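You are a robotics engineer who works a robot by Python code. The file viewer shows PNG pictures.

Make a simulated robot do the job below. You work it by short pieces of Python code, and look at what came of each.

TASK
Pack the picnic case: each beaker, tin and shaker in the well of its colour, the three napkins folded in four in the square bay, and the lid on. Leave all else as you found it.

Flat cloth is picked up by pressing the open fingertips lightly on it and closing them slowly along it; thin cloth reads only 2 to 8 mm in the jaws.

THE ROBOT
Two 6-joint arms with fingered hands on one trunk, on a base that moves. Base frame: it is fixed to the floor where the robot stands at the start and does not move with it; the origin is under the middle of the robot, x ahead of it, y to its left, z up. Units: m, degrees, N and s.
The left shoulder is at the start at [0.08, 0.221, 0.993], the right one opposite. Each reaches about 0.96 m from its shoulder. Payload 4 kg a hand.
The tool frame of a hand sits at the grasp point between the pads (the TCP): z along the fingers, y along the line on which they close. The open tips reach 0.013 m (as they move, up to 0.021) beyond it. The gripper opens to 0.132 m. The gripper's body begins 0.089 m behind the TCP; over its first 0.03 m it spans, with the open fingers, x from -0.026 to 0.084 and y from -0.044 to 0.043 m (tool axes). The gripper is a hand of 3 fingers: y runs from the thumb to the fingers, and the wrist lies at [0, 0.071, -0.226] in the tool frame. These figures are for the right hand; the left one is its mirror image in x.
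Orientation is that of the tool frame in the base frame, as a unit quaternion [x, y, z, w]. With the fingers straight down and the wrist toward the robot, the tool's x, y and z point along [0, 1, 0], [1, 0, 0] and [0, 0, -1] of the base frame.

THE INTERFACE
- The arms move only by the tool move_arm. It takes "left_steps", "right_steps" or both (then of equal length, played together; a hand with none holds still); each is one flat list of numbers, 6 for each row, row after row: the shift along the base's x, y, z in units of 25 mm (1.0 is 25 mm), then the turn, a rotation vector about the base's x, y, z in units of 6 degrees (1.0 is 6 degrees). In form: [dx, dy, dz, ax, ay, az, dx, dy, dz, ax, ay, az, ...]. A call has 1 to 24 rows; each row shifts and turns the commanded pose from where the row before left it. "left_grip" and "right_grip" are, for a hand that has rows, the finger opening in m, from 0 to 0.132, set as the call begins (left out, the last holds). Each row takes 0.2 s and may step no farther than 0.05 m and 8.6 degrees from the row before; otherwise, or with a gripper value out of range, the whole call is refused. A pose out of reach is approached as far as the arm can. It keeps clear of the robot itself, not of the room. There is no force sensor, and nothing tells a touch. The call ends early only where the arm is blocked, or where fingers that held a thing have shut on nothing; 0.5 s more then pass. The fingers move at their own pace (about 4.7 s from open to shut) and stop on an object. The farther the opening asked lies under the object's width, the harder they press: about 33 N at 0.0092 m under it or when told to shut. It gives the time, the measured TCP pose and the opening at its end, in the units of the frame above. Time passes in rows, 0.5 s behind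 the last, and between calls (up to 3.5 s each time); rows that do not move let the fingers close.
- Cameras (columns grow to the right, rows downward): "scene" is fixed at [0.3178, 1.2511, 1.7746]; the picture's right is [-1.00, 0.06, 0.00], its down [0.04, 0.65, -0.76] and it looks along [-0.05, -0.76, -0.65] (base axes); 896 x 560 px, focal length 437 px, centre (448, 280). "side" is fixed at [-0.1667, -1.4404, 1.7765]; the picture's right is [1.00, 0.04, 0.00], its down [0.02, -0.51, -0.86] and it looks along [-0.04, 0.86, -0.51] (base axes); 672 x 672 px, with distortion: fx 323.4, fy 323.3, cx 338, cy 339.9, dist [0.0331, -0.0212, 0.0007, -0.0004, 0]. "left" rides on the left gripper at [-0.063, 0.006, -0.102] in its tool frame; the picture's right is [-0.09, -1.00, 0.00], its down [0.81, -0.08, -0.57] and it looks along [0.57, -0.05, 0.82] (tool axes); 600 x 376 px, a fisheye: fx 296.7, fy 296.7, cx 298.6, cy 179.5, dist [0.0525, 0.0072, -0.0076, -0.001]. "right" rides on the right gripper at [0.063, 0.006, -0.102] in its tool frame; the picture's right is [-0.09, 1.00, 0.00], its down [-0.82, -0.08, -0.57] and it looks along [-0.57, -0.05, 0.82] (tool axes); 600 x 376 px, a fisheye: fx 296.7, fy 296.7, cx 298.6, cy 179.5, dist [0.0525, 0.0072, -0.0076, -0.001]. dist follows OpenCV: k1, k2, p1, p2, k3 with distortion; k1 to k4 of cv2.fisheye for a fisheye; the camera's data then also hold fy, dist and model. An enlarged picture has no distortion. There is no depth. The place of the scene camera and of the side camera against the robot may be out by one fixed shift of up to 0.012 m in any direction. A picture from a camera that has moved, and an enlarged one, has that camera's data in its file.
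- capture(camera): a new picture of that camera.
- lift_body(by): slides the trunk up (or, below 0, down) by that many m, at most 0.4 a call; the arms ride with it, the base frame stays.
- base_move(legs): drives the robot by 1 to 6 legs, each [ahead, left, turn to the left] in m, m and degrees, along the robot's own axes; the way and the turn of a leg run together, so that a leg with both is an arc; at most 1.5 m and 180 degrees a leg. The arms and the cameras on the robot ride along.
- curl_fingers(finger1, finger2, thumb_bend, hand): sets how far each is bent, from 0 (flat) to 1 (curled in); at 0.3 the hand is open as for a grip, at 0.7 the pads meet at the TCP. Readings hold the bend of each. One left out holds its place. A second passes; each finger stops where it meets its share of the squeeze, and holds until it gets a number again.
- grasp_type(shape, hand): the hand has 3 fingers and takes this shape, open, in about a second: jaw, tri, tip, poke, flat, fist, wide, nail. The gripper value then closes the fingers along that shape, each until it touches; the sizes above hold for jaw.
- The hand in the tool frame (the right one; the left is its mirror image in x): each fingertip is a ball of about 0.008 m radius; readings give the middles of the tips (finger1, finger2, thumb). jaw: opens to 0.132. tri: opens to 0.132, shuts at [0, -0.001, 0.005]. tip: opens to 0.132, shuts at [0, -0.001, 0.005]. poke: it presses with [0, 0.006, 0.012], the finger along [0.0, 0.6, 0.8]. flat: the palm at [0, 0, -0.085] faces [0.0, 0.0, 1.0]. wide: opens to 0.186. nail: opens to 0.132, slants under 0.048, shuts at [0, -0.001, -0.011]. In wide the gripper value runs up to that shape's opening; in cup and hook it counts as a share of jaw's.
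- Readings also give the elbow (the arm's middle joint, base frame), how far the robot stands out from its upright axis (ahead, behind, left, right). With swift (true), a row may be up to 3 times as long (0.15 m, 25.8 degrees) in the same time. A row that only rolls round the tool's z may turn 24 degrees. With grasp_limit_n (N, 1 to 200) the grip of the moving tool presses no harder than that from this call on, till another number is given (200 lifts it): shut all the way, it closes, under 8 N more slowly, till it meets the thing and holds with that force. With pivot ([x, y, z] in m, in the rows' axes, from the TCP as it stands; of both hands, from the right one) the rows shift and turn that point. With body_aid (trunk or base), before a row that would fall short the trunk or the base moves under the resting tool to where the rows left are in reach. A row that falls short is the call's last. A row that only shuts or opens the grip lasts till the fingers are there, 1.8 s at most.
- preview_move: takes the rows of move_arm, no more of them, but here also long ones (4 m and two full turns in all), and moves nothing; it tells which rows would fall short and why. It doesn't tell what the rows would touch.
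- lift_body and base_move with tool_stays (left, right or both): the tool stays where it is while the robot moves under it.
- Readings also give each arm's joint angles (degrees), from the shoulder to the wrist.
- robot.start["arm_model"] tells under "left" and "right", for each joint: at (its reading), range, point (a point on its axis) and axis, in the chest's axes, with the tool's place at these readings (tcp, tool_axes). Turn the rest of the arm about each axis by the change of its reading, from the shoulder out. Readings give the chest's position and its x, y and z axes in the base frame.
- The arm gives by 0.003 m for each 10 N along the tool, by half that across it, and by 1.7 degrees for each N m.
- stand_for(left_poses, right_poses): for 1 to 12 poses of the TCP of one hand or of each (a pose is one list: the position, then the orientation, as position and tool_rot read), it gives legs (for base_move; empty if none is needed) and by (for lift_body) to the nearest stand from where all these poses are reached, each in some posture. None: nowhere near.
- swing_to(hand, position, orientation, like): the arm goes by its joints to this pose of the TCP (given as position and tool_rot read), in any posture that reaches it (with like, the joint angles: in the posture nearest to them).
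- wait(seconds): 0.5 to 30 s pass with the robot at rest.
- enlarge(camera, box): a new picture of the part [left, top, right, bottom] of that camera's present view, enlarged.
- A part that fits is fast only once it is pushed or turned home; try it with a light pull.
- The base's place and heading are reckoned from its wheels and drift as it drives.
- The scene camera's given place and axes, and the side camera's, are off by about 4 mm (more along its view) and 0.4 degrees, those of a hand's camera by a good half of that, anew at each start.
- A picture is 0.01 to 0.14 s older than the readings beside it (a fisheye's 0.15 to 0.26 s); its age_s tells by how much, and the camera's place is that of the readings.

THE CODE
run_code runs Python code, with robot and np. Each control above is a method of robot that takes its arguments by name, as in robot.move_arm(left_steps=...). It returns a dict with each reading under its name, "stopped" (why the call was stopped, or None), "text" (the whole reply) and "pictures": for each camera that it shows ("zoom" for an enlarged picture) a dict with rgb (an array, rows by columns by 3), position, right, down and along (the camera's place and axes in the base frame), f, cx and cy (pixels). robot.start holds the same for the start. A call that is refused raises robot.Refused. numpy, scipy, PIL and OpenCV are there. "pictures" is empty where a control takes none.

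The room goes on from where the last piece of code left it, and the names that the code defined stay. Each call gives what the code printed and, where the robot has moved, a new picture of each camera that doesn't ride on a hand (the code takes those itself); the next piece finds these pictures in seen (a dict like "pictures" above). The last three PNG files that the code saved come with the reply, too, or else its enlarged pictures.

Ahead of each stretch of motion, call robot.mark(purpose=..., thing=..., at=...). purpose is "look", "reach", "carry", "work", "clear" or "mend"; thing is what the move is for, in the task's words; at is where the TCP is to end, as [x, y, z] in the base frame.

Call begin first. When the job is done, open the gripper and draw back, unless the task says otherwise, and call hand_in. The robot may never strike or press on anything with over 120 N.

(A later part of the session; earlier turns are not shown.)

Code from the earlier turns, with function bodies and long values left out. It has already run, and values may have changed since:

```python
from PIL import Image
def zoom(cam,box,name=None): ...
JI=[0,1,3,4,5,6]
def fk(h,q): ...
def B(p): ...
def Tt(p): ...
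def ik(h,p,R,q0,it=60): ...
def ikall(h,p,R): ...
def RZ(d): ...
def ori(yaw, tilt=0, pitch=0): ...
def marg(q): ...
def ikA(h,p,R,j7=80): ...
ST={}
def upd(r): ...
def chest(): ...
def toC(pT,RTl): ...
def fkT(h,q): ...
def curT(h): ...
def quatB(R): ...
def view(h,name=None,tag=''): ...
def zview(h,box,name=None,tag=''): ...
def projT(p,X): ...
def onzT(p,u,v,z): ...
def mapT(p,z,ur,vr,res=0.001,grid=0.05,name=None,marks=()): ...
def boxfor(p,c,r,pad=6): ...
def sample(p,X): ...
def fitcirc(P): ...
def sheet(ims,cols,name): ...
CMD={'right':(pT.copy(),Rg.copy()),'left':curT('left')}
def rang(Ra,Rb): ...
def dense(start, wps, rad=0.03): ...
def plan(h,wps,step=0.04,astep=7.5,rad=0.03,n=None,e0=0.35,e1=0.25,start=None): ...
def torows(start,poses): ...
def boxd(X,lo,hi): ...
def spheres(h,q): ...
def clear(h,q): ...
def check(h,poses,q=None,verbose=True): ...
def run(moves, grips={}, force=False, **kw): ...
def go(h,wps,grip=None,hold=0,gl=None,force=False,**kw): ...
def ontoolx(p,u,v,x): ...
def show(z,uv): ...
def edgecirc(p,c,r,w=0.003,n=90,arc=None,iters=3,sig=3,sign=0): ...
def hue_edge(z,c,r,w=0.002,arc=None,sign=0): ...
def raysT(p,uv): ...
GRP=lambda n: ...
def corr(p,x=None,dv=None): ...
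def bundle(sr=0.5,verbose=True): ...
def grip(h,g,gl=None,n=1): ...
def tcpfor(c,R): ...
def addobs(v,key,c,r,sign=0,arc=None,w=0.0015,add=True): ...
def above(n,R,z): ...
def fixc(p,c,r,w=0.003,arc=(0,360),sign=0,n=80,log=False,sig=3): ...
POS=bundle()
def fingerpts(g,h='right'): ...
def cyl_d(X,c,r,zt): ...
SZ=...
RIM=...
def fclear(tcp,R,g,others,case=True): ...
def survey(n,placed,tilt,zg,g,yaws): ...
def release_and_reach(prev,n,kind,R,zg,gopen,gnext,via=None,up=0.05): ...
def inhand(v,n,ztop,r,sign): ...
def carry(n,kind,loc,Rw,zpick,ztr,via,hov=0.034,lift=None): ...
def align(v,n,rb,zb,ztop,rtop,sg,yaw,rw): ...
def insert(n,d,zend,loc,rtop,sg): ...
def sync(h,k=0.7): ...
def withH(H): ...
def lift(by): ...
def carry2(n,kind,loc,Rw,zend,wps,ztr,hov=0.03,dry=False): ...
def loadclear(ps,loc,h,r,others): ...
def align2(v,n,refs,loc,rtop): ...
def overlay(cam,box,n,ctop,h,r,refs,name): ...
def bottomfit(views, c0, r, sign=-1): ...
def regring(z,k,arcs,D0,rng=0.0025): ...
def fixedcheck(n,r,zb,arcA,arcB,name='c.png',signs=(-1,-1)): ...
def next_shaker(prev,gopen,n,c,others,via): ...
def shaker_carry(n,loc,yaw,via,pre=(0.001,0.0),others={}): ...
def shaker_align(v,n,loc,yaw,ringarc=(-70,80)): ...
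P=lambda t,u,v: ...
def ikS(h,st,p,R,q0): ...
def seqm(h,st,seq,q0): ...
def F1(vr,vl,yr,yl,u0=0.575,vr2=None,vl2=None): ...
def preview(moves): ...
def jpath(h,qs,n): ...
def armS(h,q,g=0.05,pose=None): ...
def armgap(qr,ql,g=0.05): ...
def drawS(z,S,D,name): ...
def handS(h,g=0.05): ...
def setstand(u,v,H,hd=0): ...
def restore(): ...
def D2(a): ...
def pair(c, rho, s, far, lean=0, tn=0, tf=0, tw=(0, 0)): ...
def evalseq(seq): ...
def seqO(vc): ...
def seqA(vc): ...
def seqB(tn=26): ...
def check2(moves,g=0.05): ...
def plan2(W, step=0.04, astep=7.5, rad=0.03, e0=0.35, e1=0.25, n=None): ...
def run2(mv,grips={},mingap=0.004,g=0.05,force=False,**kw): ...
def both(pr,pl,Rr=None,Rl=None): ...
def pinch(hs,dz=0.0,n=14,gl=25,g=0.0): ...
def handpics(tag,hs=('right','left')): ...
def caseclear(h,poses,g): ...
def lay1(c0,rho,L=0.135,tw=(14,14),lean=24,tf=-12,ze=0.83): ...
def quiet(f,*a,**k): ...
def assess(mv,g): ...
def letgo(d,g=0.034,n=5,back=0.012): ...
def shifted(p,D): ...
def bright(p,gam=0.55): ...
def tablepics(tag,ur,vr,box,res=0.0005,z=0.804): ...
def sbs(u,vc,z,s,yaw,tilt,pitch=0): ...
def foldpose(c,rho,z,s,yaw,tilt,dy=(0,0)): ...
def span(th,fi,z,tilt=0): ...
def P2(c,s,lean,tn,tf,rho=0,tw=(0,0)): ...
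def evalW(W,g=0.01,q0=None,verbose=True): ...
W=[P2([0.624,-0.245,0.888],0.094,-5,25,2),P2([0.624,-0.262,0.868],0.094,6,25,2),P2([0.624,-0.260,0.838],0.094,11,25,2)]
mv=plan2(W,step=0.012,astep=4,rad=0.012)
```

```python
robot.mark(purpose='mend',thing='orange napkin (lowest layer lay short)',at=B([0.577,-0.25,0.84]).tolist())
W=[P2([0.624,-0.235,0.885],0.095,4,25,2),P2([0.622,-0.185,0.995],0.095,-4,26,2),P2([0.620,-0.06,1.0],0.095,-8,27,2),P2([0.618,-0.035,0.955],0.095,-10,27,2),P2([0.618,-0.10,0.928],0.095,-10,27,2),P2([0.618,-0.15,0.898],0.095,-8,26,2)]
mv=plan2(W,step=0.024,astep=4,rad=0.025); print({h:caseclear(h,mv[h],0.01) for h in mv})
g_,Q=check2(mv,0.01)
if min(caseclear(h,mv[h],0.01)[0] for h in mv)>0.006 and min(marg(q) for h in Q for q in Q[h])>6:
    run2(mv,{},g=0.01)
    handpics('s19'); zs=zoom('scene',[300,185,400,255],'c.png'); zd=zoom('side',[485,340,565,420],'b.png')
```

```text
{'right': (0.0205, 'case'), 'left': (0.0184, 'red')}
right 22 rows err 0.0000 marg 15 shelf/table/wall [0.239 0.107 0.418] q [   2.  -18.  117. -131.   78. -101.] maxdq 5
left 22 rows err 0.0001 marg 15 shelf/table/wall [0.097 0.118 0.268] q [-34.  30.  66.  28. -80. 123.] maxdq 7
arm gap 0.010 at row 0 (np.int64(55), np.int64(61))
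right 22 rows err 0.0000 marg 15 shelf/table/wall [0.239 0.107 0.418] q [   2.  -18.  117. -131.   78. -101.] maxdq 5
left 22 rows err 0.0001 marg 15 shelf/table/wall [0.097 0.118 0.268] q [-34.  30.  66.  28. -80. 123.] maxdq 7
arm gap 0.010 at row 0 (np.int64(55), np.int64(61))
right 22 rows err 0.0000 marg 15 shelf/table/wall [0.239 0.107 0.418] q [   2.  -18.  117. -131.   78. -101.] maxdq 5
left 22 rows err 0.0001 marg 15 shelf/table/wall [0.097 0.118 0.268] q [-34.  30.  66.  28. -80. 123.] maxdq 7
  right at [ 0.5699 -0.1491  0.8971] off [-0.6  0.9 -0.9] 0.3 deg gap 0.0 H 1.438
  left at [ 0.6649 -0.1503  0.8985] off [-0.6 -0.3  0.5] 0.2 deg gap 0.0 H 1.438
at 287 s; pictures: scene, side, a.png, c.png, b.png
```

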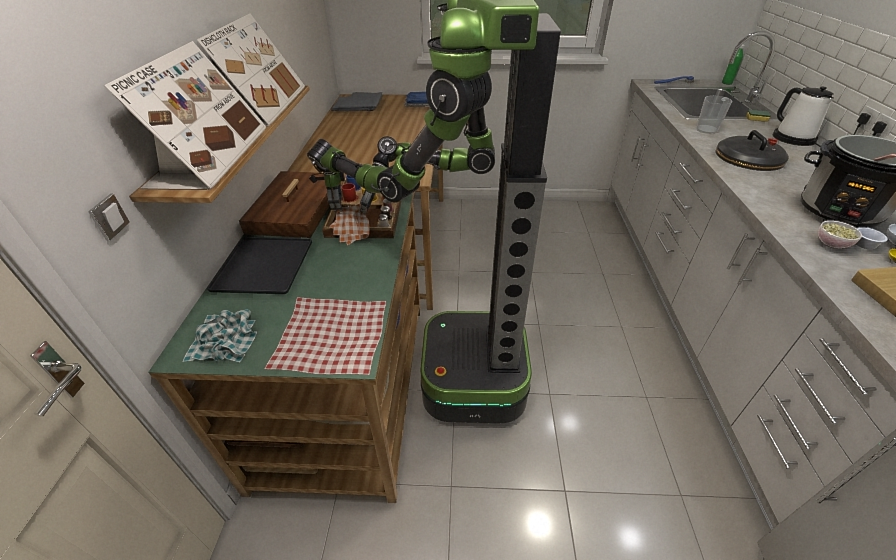

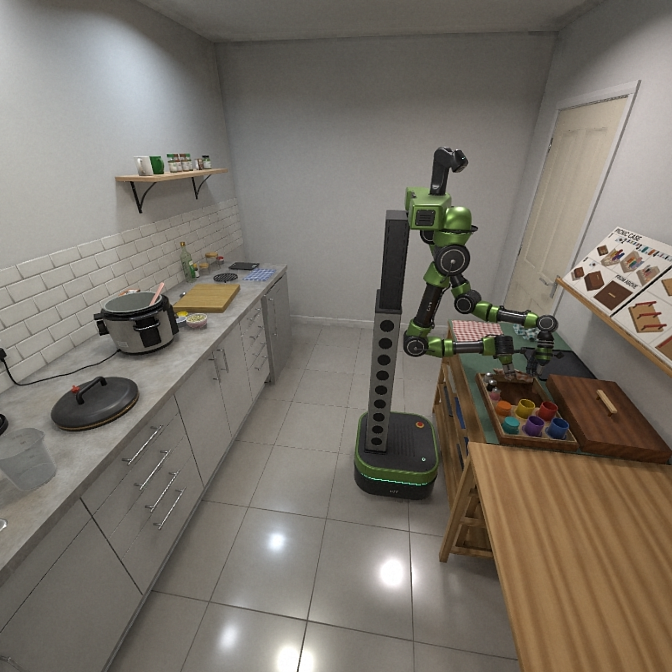

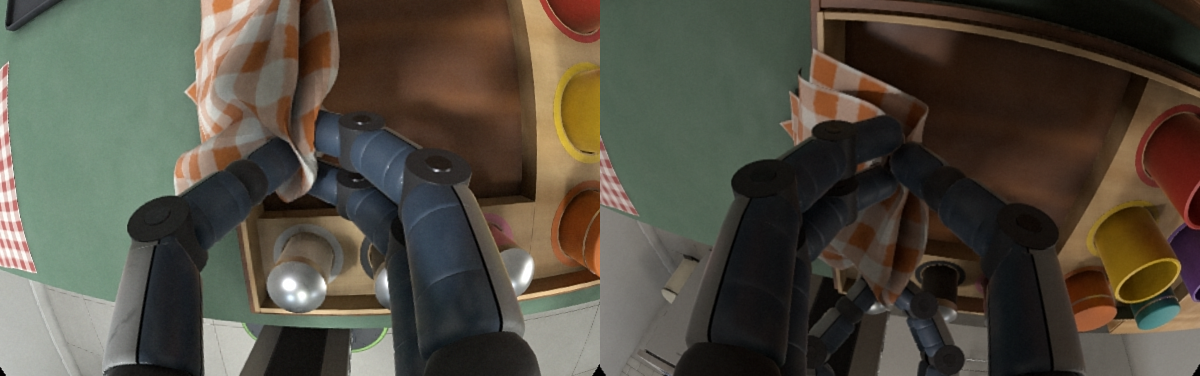

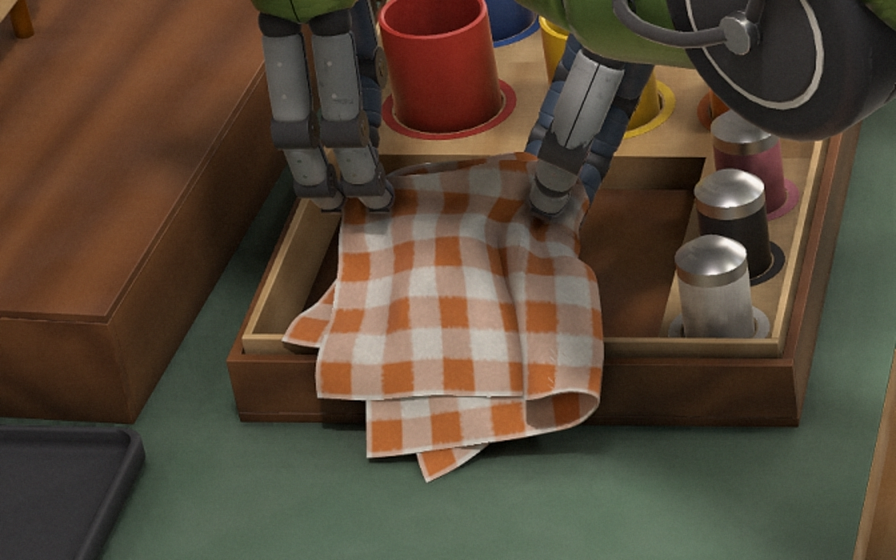

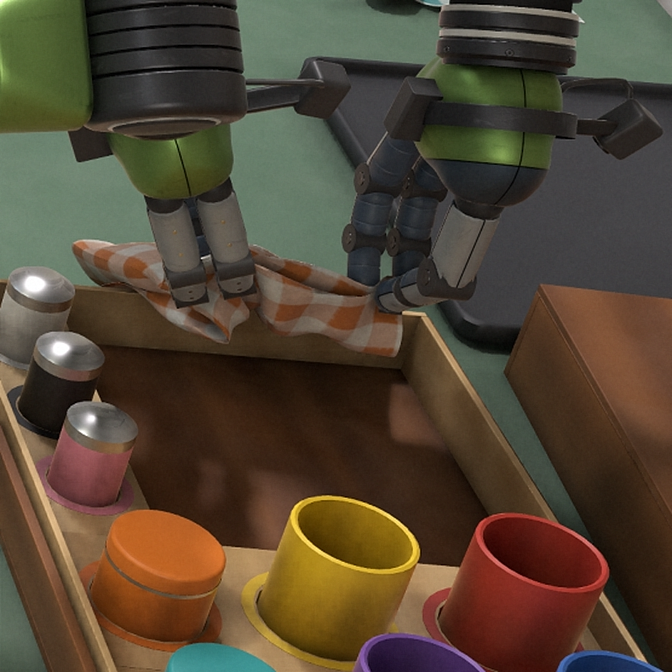

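```python
robot.mark(purpose='carry',thing='orange napkin',at=B([0.575,-0.256,0.84]).tolist())
W=[P2([0.620,-0.20,0.870],0.095,-12,25,2),P2([0.621,-0.24,0.852],0.095,-2,25,2),P2([0.622,-0.256,0.838],0.095,9,25,2)]
mv=plan2(W,step=0.014,astep=4,rad=0.015); print({h:caseclear(h,mv[h],0.01) for h in mv},{h:caseclear(h,mv[h][-1:],0.028) for h in mv})
if min(caseclear(h,mv[h],0.01)[0] for h in mv)>0.006:
    run2(mv,{},g=0.01)
    handpics('s20'); zs=zoom('scene',[300,175,400,245],'c.png'); zd=zoom('side',[485,345,565,425],'b.png')
```

```text
{'right': (0.0142, 'case'), 'left': (0.0144, 'red')} {'right': (0.0079, 'case'), 'left': (0.0091, 'red')}
right 12 rows err 0.0000 marg 20 shelf/table/wall [0.279 0.098 0.42 ] q [  12.  -16.  109. -144.   81. -114.] maxdq 4
left 12 rows err 0.0000 marg 32 shelf/table/wall [0.112 0.108 0.27 ] q [-37.  41.  34.  50. -54. 103.] maxdq 5
arm gap 0.011 at row 4 (np.int64(55), np.int64(61))
right 12 rows err 0.0000 marg 20 shelf/table/wall [0.279 0.098 0.42 ] q [  12.  -16.  109. -144.   81. -114.] maxdq 4
left 12 rows err 0.0000 marg 32 shelf/table/wall [0.112 0.108 0.27 ] q [-37.  41.  34.  50. -54. 103.] maxdq 5
  right at [ 0.574  -0.2563  0.8382] off [-0.5 -0.3  0.2] 0.1 deg gap 0.0 H 1.438
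  left at [ 0.6689 -0.2563  0.8384] off [-0.6 -0.3  0.4] 0.3 deg gap 0.0 H 1.438
at 290 s; pictures: scene, side, a.png, c.png, b.png
```

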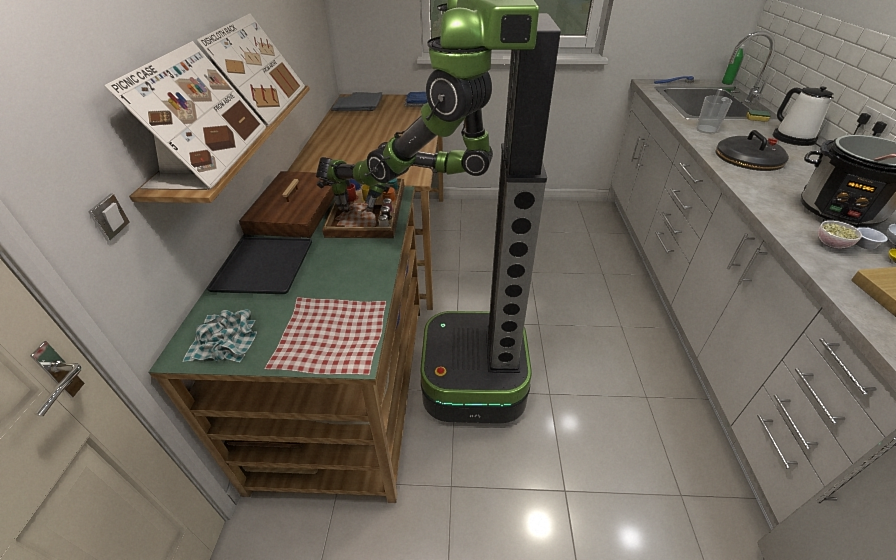

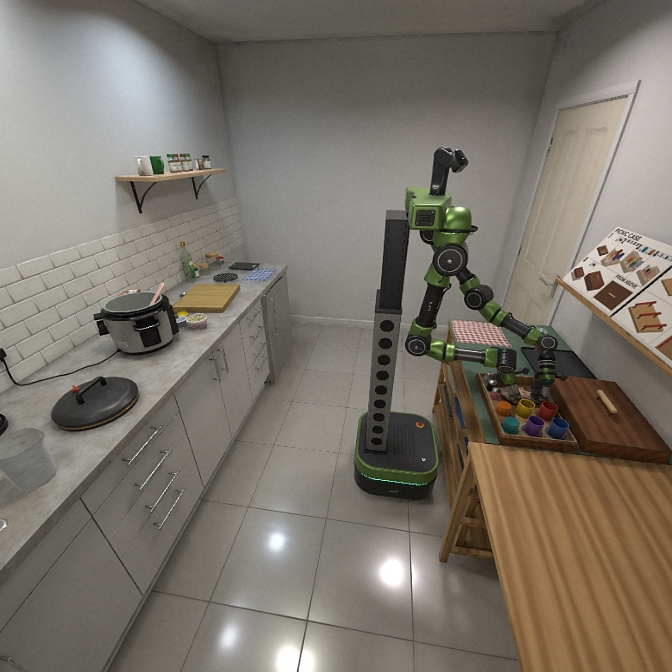

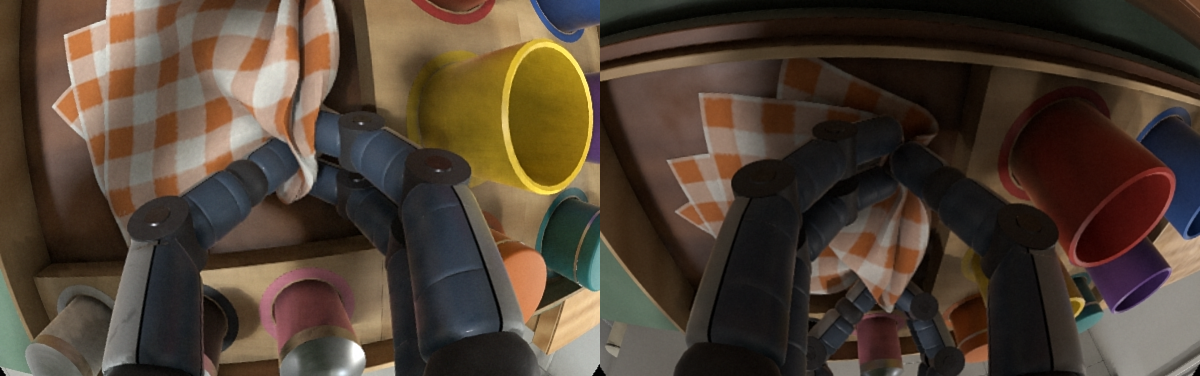

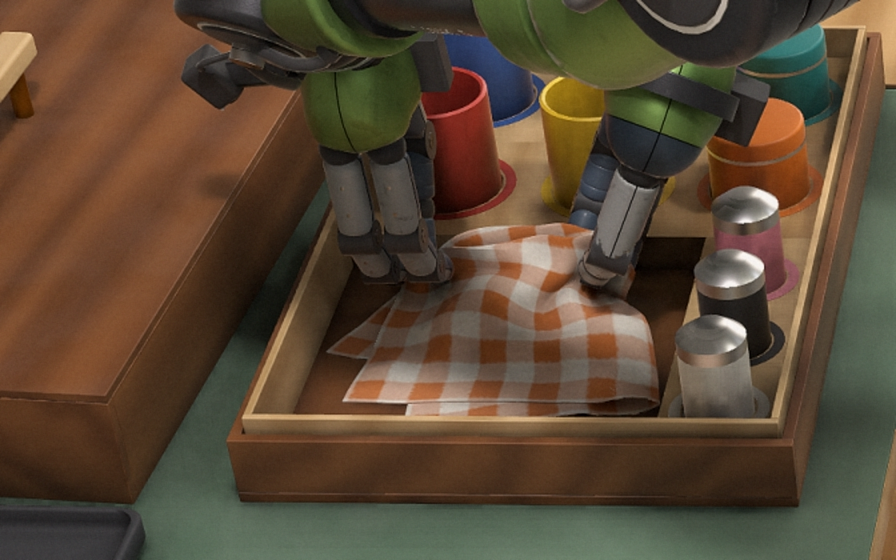

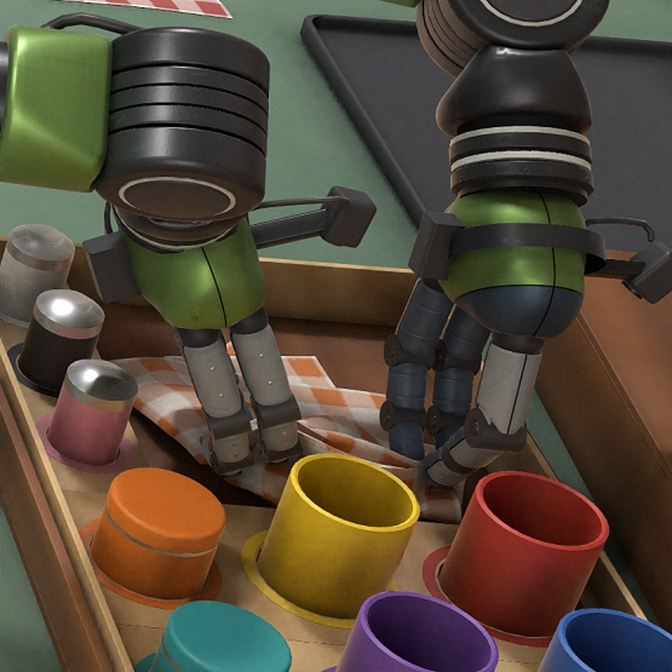

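```python
robot.mark(purpose='clear',thing='orange napkin',at=B([0.56,-0.23,0.95]).tolist())
n=5
mv={h:[(CMD[h][0]+np.array([0,0.0,0.003])*(i+1)/n,CMD[h][1]) for i in range(n)] for h in ('right','left')}
run(mv,{'right':0.026,'left':0.026},force=True)
w1=P2([0.622,-0.252,0.895],0.10,9,25,2)
w2={'right':(np.array([0.52,-0.30,0.97]),ori(-90,20,0)),'left':(np.array([0.672,-0.20,0.94]),ori(90,0,0))}
mv=plan2([w1,w2],step=0.022,astep=4,rad=0.02); print({h:caseclear(h,mv[h],0.026) for h in mv})
run2(mv,{},g=0.026)
A,zs=tablepics('s21',(0.50,0.74),(-0.32,-0.08),[310,180,400,240],res=0.0005,z=0.807); Image.open('b.png').save('d.png')
```

```text
right 5 rows err 0.0000 marg 20 shelf/table/wall [0.304 0.099 0.42 ] q [  12.  -16.  110. -144.   81. -114.] maxdq 0
left 5 rows err 0.0001 marg 32 shelf/table/wall [0.145 0.109 0.27 ] q [-37.  40.  35.  50. -55. 104.] maxdq 0
  right at [ 0.5734 -0.256   0.8403] off [-1.1  0.  -0.7] 0.1 deg gap 0.0253 H 1.438
  left at [ 0.669  -0.2565  0.8405] off [-0.5 -0.5 -0.5] 0.3 deg gap 0.0268 H 1.438
{'right': (0.016, 'case'), 'left': (0.0128, 'red')}
right 10 rows err 0.0000 marg 2 shelf/table/wall [0.275 0.11  0.421] q [  29.  -14.  130. -132.  113. -105.] maxdq 5
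left 10 rows err 0.0001 marg 37 shelf/table/wall [0.105 0.121 0.268] q [-36.  32.  68.  33. -77. 124.] maxdq 6
arm gap 0.012 at row 0 (np.int64(55), np.int64(61))
right 10 rows err 0.0000 marg 2 shelf/table/wall [0.275 0.11  0.421] q [  29.  -14.  130. -132.  113. -105.] maxdq 5
left 10 rows err 0.0001 marg 37 shelf/table/wall [0.105 0.121 0.268] q [-36.  32.  68.  33. -77. 124.] maxdq 6
  right at [ 0.5194 -0.2996  0.9697] off [-0.6  0.4 -0.3] 0.3 deg gap 0.0253 H 1.438
  left at [ 0.6714 -0.1997  0.94  ] off [-0.6  0.3  0. ] 0.0 deg gap 0.0266 H 1.438
at 295 s; pictures: scene, side, c.png, b.png, d.png
```

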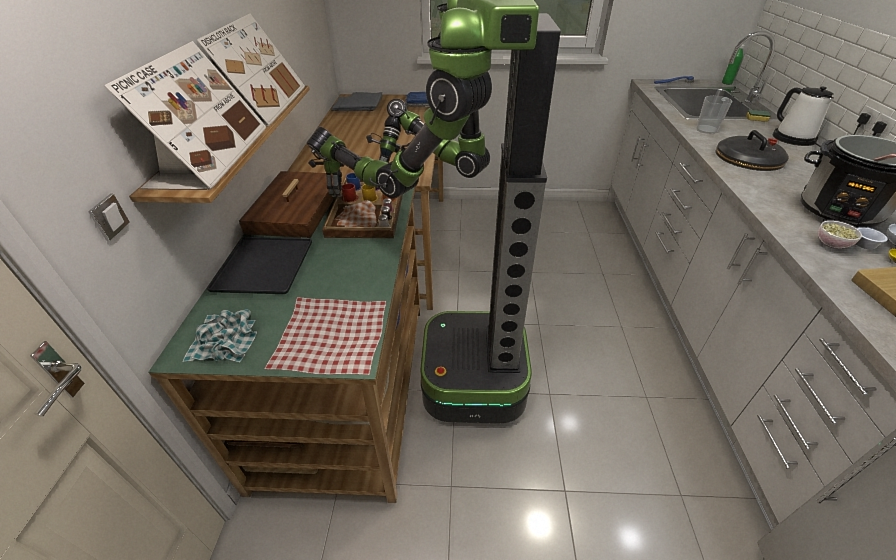

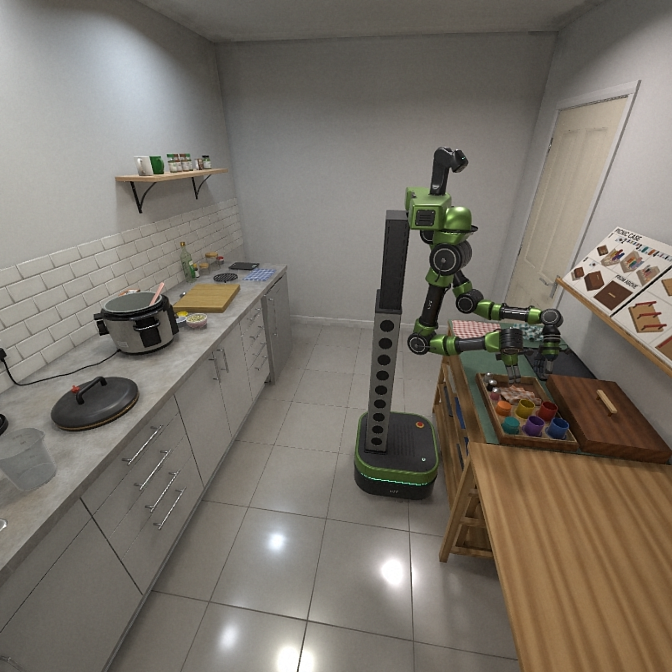

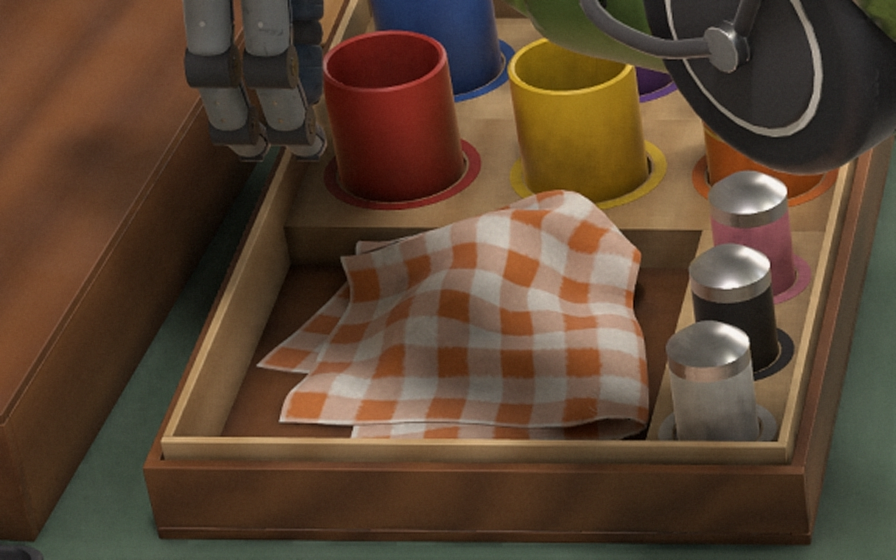

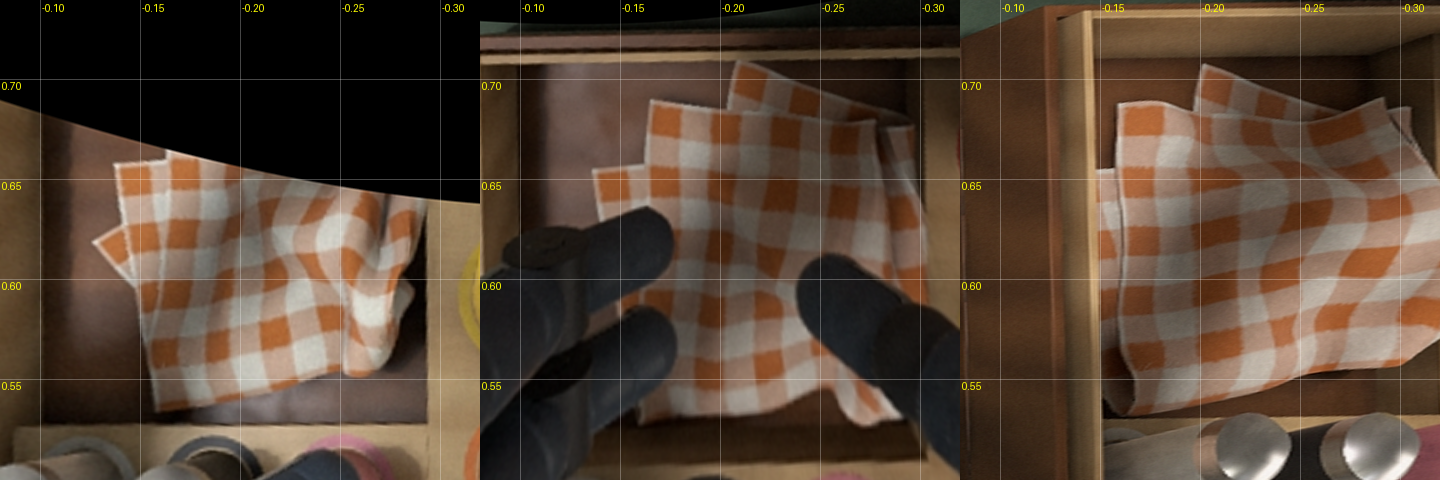

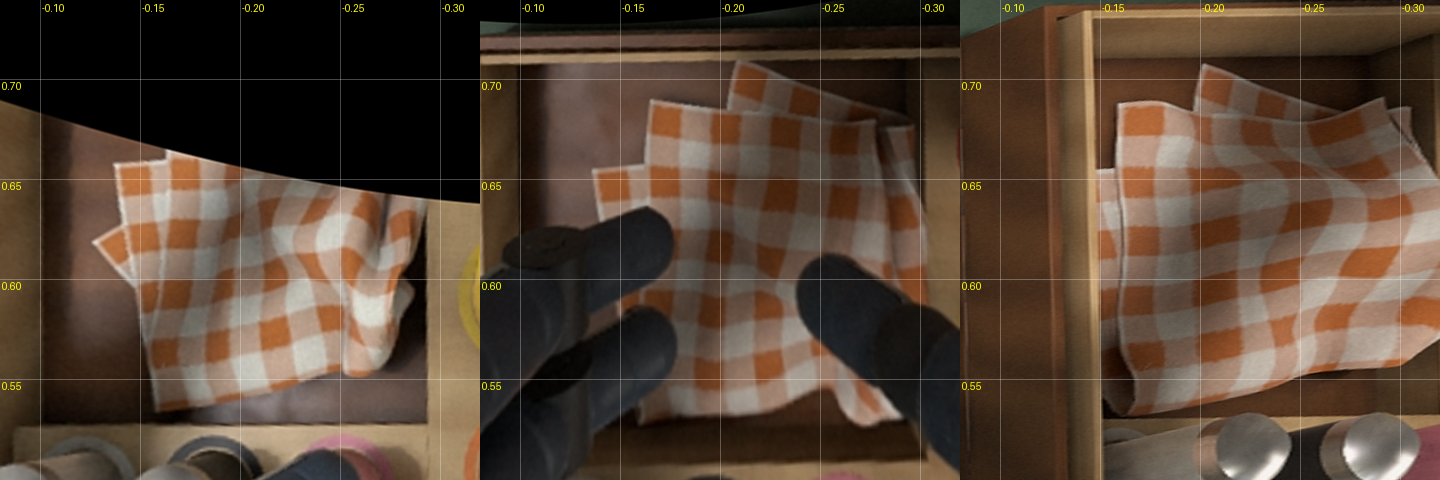

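```python
robot.mark(purpose='work',thing='orange napkin (line up the corners)',at=B([0.697,-0.217,0.82]).tolist())
r=upd(robot.grasp_type(shape='poke',hand='left'))
print(ST['left_fingertips'],ST['left_bend'],ST['left_finger_gap'])
v=view('left','a.png','s22'); zs=zoom('scene',[300,150,400,240],'c.png'); zd=zoom('side',[500,335,580,415],'b.png')
```

```text
[[-0.0126, 0.0148, -0.0199], [0.0115, 0.0131, -0.0208], [0.0008, 0.0254, -0.0139]] [0.74, 0.75, 0.79] 0.0
at 296 s; pictures: scene, side, a.png, c.png, b.png
```

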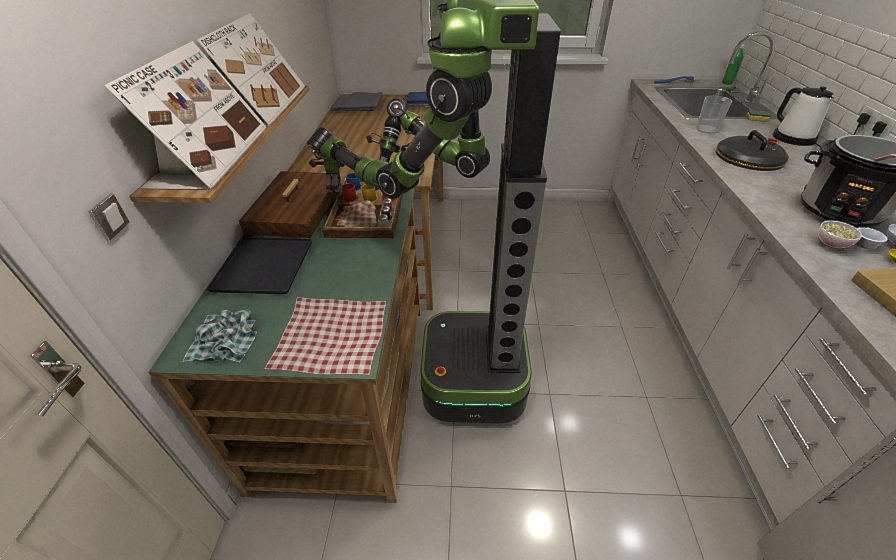

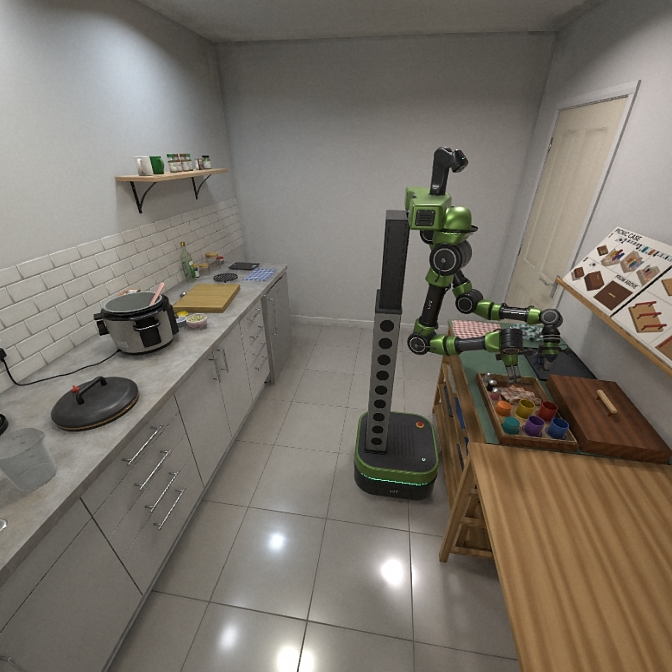

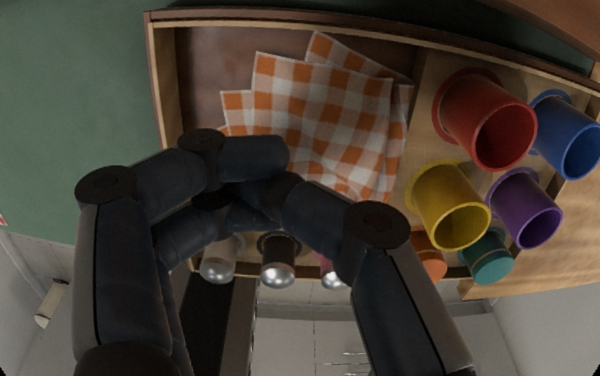

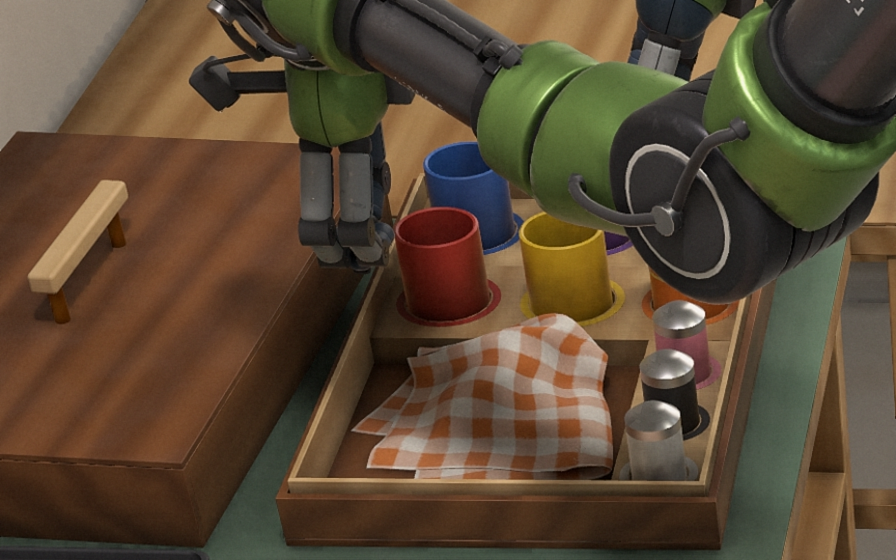

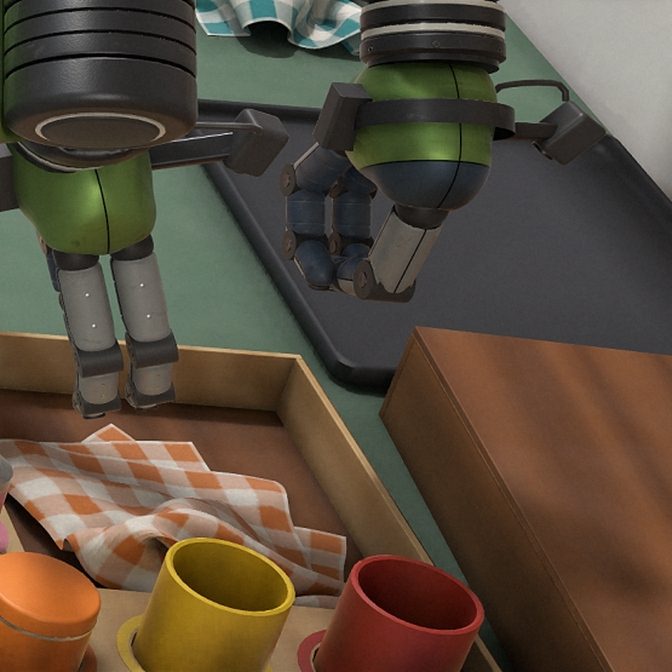

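```python
r=upd(robot.wait(seconds=0.5))
print(ST['left_fingertips'],ST['left_bend'],ST['left_finger_gap'],ST['left_shape'])
v=view('left','a.png','s22'); zd=zoom('side',[525,345,575,395],'b.png')
```

```text
[[-0.0122, 0.0158, -0.0232], [0.0123, 0.014, -0.0243], [-0.0006, 0.0255, -0.0165]] [0.74, 0.75, 0.85] 0.0 poke
at 297 s; pictures: scene, side, a.png, b.png
```

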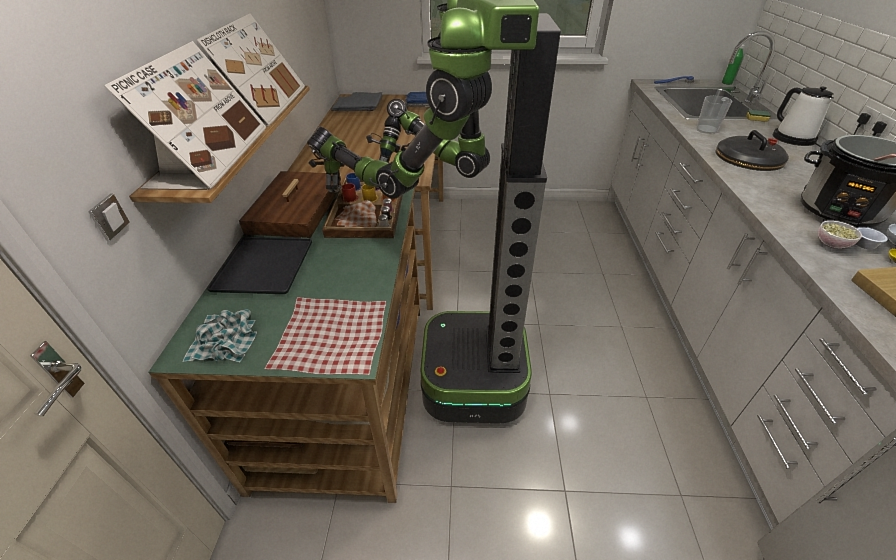

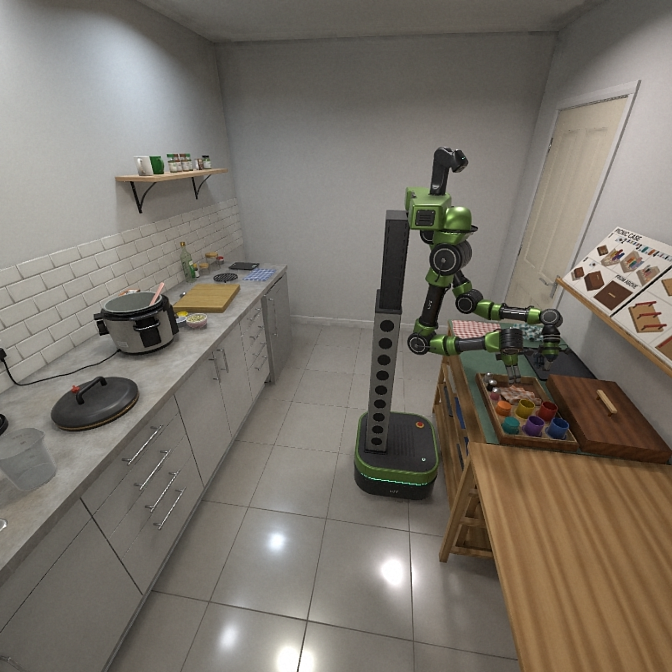

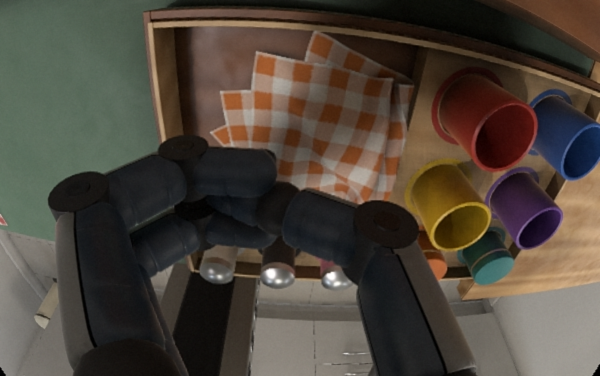

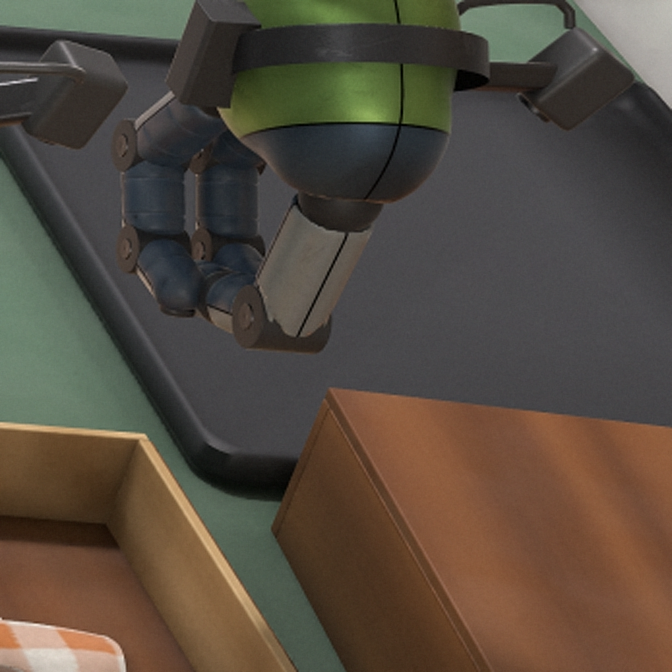

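```python
go('left',[(np.array([0.690,-0.21,0.90]),ori(100,-5,0))],grip=0.132,step=0.015,hold=3)
print(ST['left_fingertips'],ST['left_bend'],ST['left_finger_gap'],ST['left_shape'])
v=view('left','a.png','s23'); zd=zoom('side',[520,350,580,410],'b.png')
```

```text
left 9 rows err 0.0001 marg 40 shelf/table/wall [0.107 0.172 0.265] q [-38.  32.  62.  26. -63. 130.] maxdq 4
  left at [ 0.6894 -0.2098  0.9   ] off [-0.6  0.2  0. ] 0.4 deg gap 0.0 H 1.438
[[-0.0124, 0.0163, -0.0237], [0.0116, 0.014, -0.0249], [0.0002, 0.0252, -0.0171]] [0.74, 0.75, 0.88] 0.0 poke
at 299 s; pictures: scene, side, a.png, b.png
```

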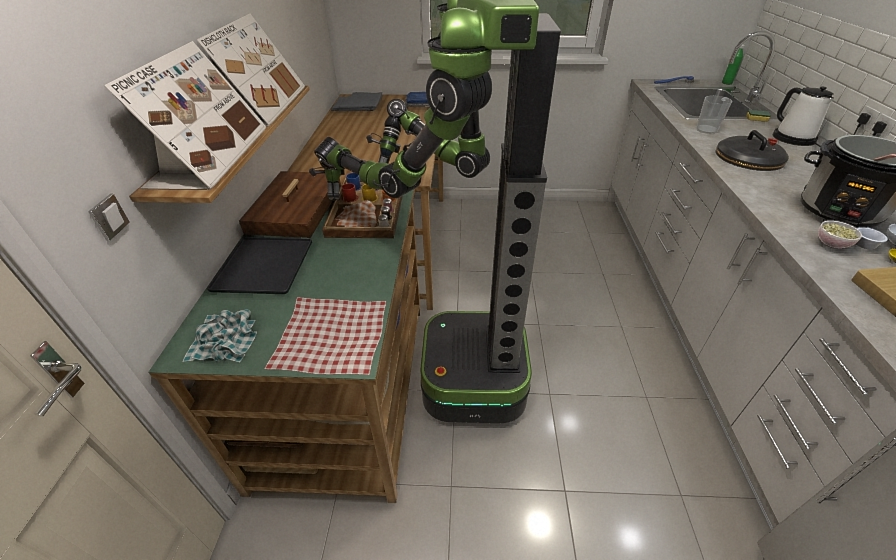

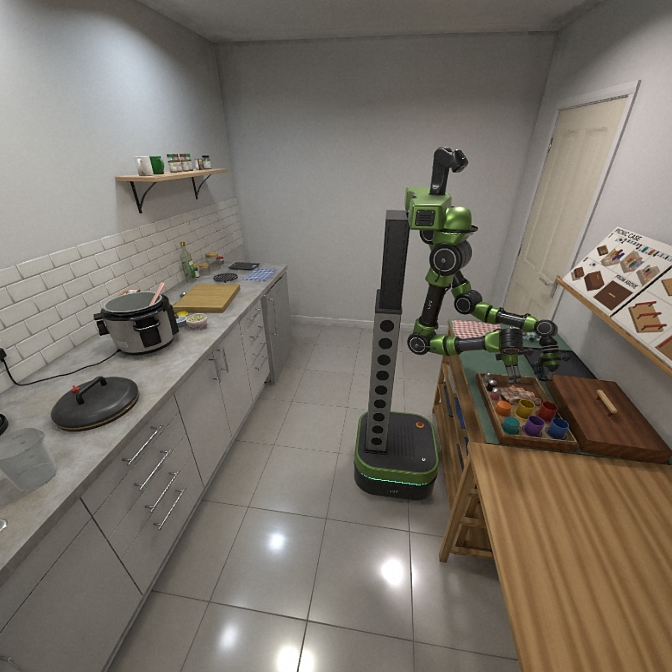

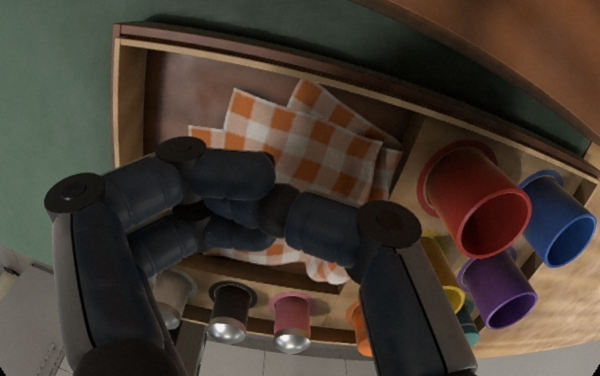

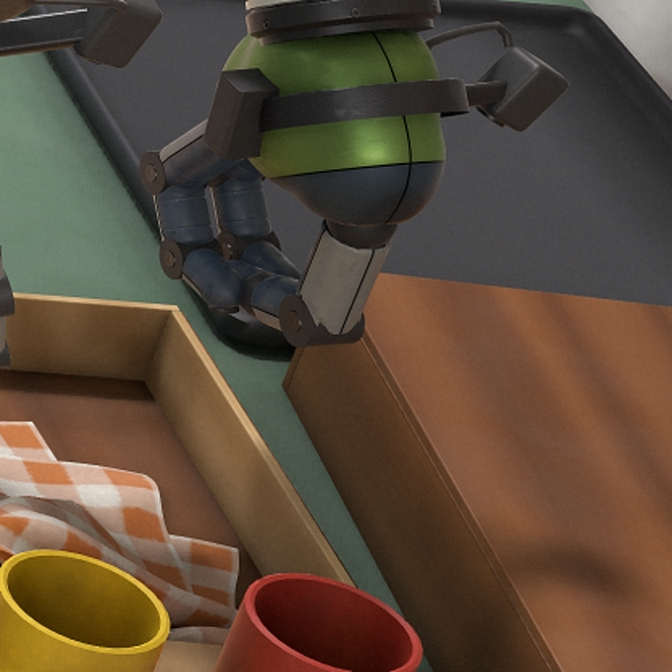

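```python
r=upd(robot.grasp_type(shape='jaw',hand='left')); print(ST['left_fingertips'],ST['left_finger_gap'])
def tipose(c,R,g,ball=0.0085):
    # TCP pose that puts the thumb ball's lowest point on c
    return (np.array(c,float)+[0,0,ball]-R@np.array([0,-(g/2+0.0085),0.004]),R)
def wallclear(h,poses,g):
    m=(9,None)
    for p,R in poses:
        S=handS(h,g); X=p+S[:,:3]@R.T; r=S[:,3]
        for n in SZ:
            d=(cyl_d(X,POS['w'+n],*SZ[n])-r).min()
            if d<m[0]: m=(round(float(d),4),n)
        for k,(lo,hi) in enumerate(RIM[:4]+[([0.452,-0.095,0],[0.729,-0.086,0.836]),([0.46,-0.495,0],[0.722,-0.297,0.826]),([0.46,-0.3,0],[0.528,-0.1,0.826]),([0.74,-0.52,0],[1.03,-0.085,0.865])]):
            d=(boxd(X,lo,hi)-r).min()
            if d<m[0]: m=(round(float(d),4),'box%d'%k)
    return m
print(RIM[:4])
for yaw in (90,100,110):
  for tilt in (-8,-16):
    for pit in (-22,22):
        R=ori(yaw,tilt,pit); lowf=[(R@np.array([x,0.016,0.005]))[2]-(R@np.array([0,-0.016,0.004]))[2] for x in (-0.012,0.012)]
        if min(lowf)<0: continue
        ps=[tipose([0.697,-0.217,0.805],R,0.015),tipose([0.694,-0.15,0.805],R,0.015)]
        q,e=ik('left',*toC(*ps[0]),np.array(ST['left_joint angles']))
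        print(yaw,tilt,pit,np.round(lowf,4),wallclear('left',ps[:1],0.015),wallclear('left',ps[1:],0.015),round(e,4),q[JI].round())
```

```text
[[-0.0125, 0.0775, 0.0057], [0.0126, 0.0772, 0.0048], [-0.0005, -0.074, 0.0049]] 0.132
[([0.46, -0.495, 0], [0.467, -0.094, 0.843]), ([0.714, -0.495, 0], [0.722, -0.094, 0.843]), ([0.46, -0.495, 0], [0.722, -0.487, 0.843]), ([0.46, -0.101, 0], [0.722, -0.094, 0.843])]
90 -8 -22 [0.0126 0.0093] (-0.0039, 'box1') (-0.0009, 'box1') 0.0128 [-43.  45.  29.   9. -56. 127.]
90 -16 -22 [0.0139 0.0073] (-0.002, 'box1') (0.001, 'box1') 0.0001 [-45.  45.  24.   3. -46. 131.]
100 -8 -22 [0.0126 0.0093] (0.0014, 'box1') (0.0022, 'box3') 0.0168 [-43.  45.  29.   5. -54. 139.]
100 -16 -22 [0.0139 0.0073] (0.0032, 'box1') (0.0031, 'box3') 0.0103 [-46.  50.  15.  -3. -42. 145.]
110 -8 -22 [0.0126 0.0093] (-0.0049, 'box1') (-0.0021, 'box1') 0.0211 [-44.  45.  29.   2. -54. 151.]
110 -16 -22 [0.0139 0.0073] (-0.0011, 'box1') (0.0018, 'box1') 0.0143 [-46.  57.   2. -10. -36. 160.]
at 300 s; pictures: scene, side
```

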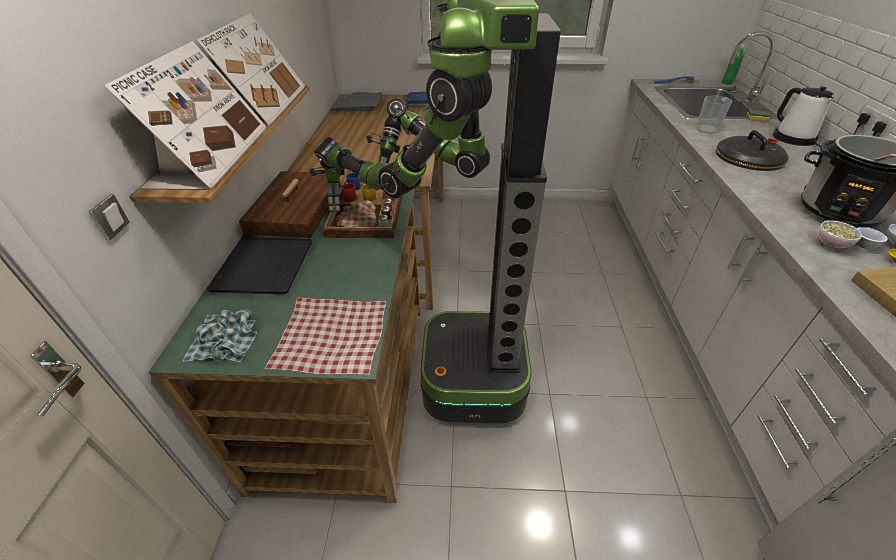

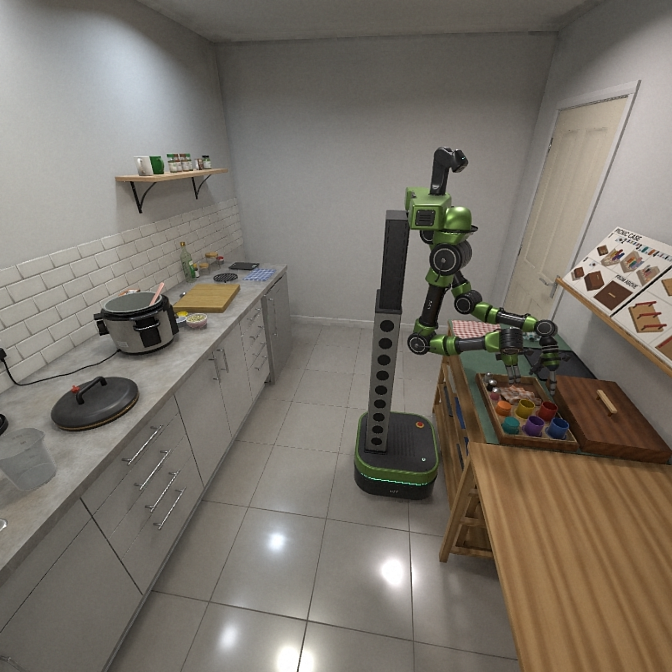

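```python
setstand(0.1256,-0.0193,1.408,0.4)
G=0.013
q0=np.array(ST['left_joint angles'])
for nm,a,b,cands in [('B',[0.644,-0.149],[0.666,-0.148],[(20,0,-22),(50,0,-22),(90,-8,-25)]),('C',[0.615,-0.1345],[0.662,-0.128],[(20,0,-22),(50,0,-22),(90,-8,-30)]),('A',[0.668,-0.18],[0.657,-0.155],[(20,0,-22),(50,0,-22),(90,-8,-22)]),('D',[0.692,-0.218],[0.686,-0.152],[(95,-14,-22),(100,-14,-22)])]:
    for o in cands:
        R=ori(*o); ps=[tipose(a+[0.805],R,G),tipose(b+[0.805],R,G)]
        q,e=ik('left',*toC(*ps[0]),q0)
        print(nm,o,wallclear('left',ps[:1],G),wallclear('left',ps[1:],G),round(e,4),q[JI].round(),'gap %.3f'%armgap(np.array(ST['right_joint angles']),q,0.026)[0])
restore()
```

```text
B (20, 0, -22) (0.0141, 'box3') (0.0013, 'box1') 0.0 [-39.  30.  59.  16. -98.  60.] gap 0.088
B (50, 0, -22) (0.0035, 'box3') (0.0025, 'box3') 0.0 [-40.  31.  58.  18. -89.  89.] gap 0.085
B (90, -8, -25) (0.0049, 'box3') (0.004, 'box3') 0.0 [-43.  28.  62.   6. -74. 130.] gap 0.070
C (20, 0, -22) (-0.0004, 'box3') (-0.0069, 'box3') 0.0 [ -40.   24.   69.   16. -101.   62.] gap 0.083
C (50, 0, -22) (-0.0105, 'box3') (-0.011, 'box3') 0.0 [-40.  24.  68.  18. -92.  91.] gap 0.074
C (90, -8, -30) (-0.0057, 'box3') (-0.011, 'box3') 0.0 [-45.  25.  66.   2. -78. 134.] gap 0.053
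A (20, 0, -22) (-0.0007, 'box1') (0.0096, 'box1') 0.0 [-40.  39.  44.  16. -92.  59.] gap 0.086
A (50, 0, -22) (0.0041, 'box1') (0.0092, 'box3') 0.0 [-40.  40.  42.  18. -82.  87.] gap 0.085
A (90, -8, -22) (0.025, 'box1') (0.008, 'box3') 0.0 [-42.  34.  51.   9. -68. 129.] gap 0.065
D (95, -14, -22) (0.0048, 'box1') (0.0064, 'box3') 0.0 [-45.  43.  34.   2. -55. 137.] gap 0.033
D (100, -14, -22) (0.0073, 'box1') (0.0064, 'box3') 0.0 [-46.  45.  31.  -1. -53. 143.] gap 0.031
at 300 s; pictures: none, as the robot has not moved
```

```python
RA=ori(95,-10,-22)
pa=tipose([0.668,-0.182,0.8052],RA,G)
robot.mark(purpose='work',thing='orange napkin (line up the corners)',at=B(pa[0]).tolist())
go('left',[(pa[0]+[0,0,0.095],RA)],grip=G,astep=3.5,hold=0)
lift(-0.03); SAVE={k:ST[k] for k in ('chest position','chest axes')}
print(ST['left_finger_gap'])
ps=plan('left',[(pa[0]+[0,0,0.04],RA)],step=0.005); run({'left':ps},{},force=True)
print(ST['left_finger_gap'],ST['left_fingertips'])
if ST['left_finger_gap']<0.02:
    go('left',[pa],step=0.012,force=True)
v=view('left','a.png','s24'); zs=zoom('scene',[310,180,400,240],'c.png')
```

```text
left 9 rows err 0.0001 marg 36 shelf/table/wall [0.128 0.173 0.266] q [-43.  33.  64.   5. -77. 136.] maxdq 3
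  left at [ 0.6652 -0.1704  0.9178] off [-0.1 -0.6 -0.1] 0.3 deg gap 0.0121 H 1.438
right off [-0.9  0.4  0.4]
left off [-0.9 -0.   0.1]
0.0121
left 8 rows err 0.0000 marg 36 shelf/table/wall [0.154 0.125 0.294] q [-43.  33.  60.   5. -73. 136.] maxdq 1
  left at [ 0.6646 -0.1698  0.8637] off [-0.7  0.   0.8] 0.2 deg gap 0.0121 H 1.4079
0.0121 [[-0.012, 0.0139, 0.0044], [0.0122, 0.0132, 0.005], [0.0002, -0.0159, 0.0043]]
left 6 rows err 0.0001 marg 37 shelf/table/wall [0.164 0.085 0.294] q [-43.  34.  52.   5. -66. 135.] maxdq 2
  left at [ 0.6649 -0.1707  0.8253] off [-0.4 -1.   2.4] 0.1 deg gap 0.0121 H 1.408
at 307 s; pictures: scene, side, a.png, c.png
```

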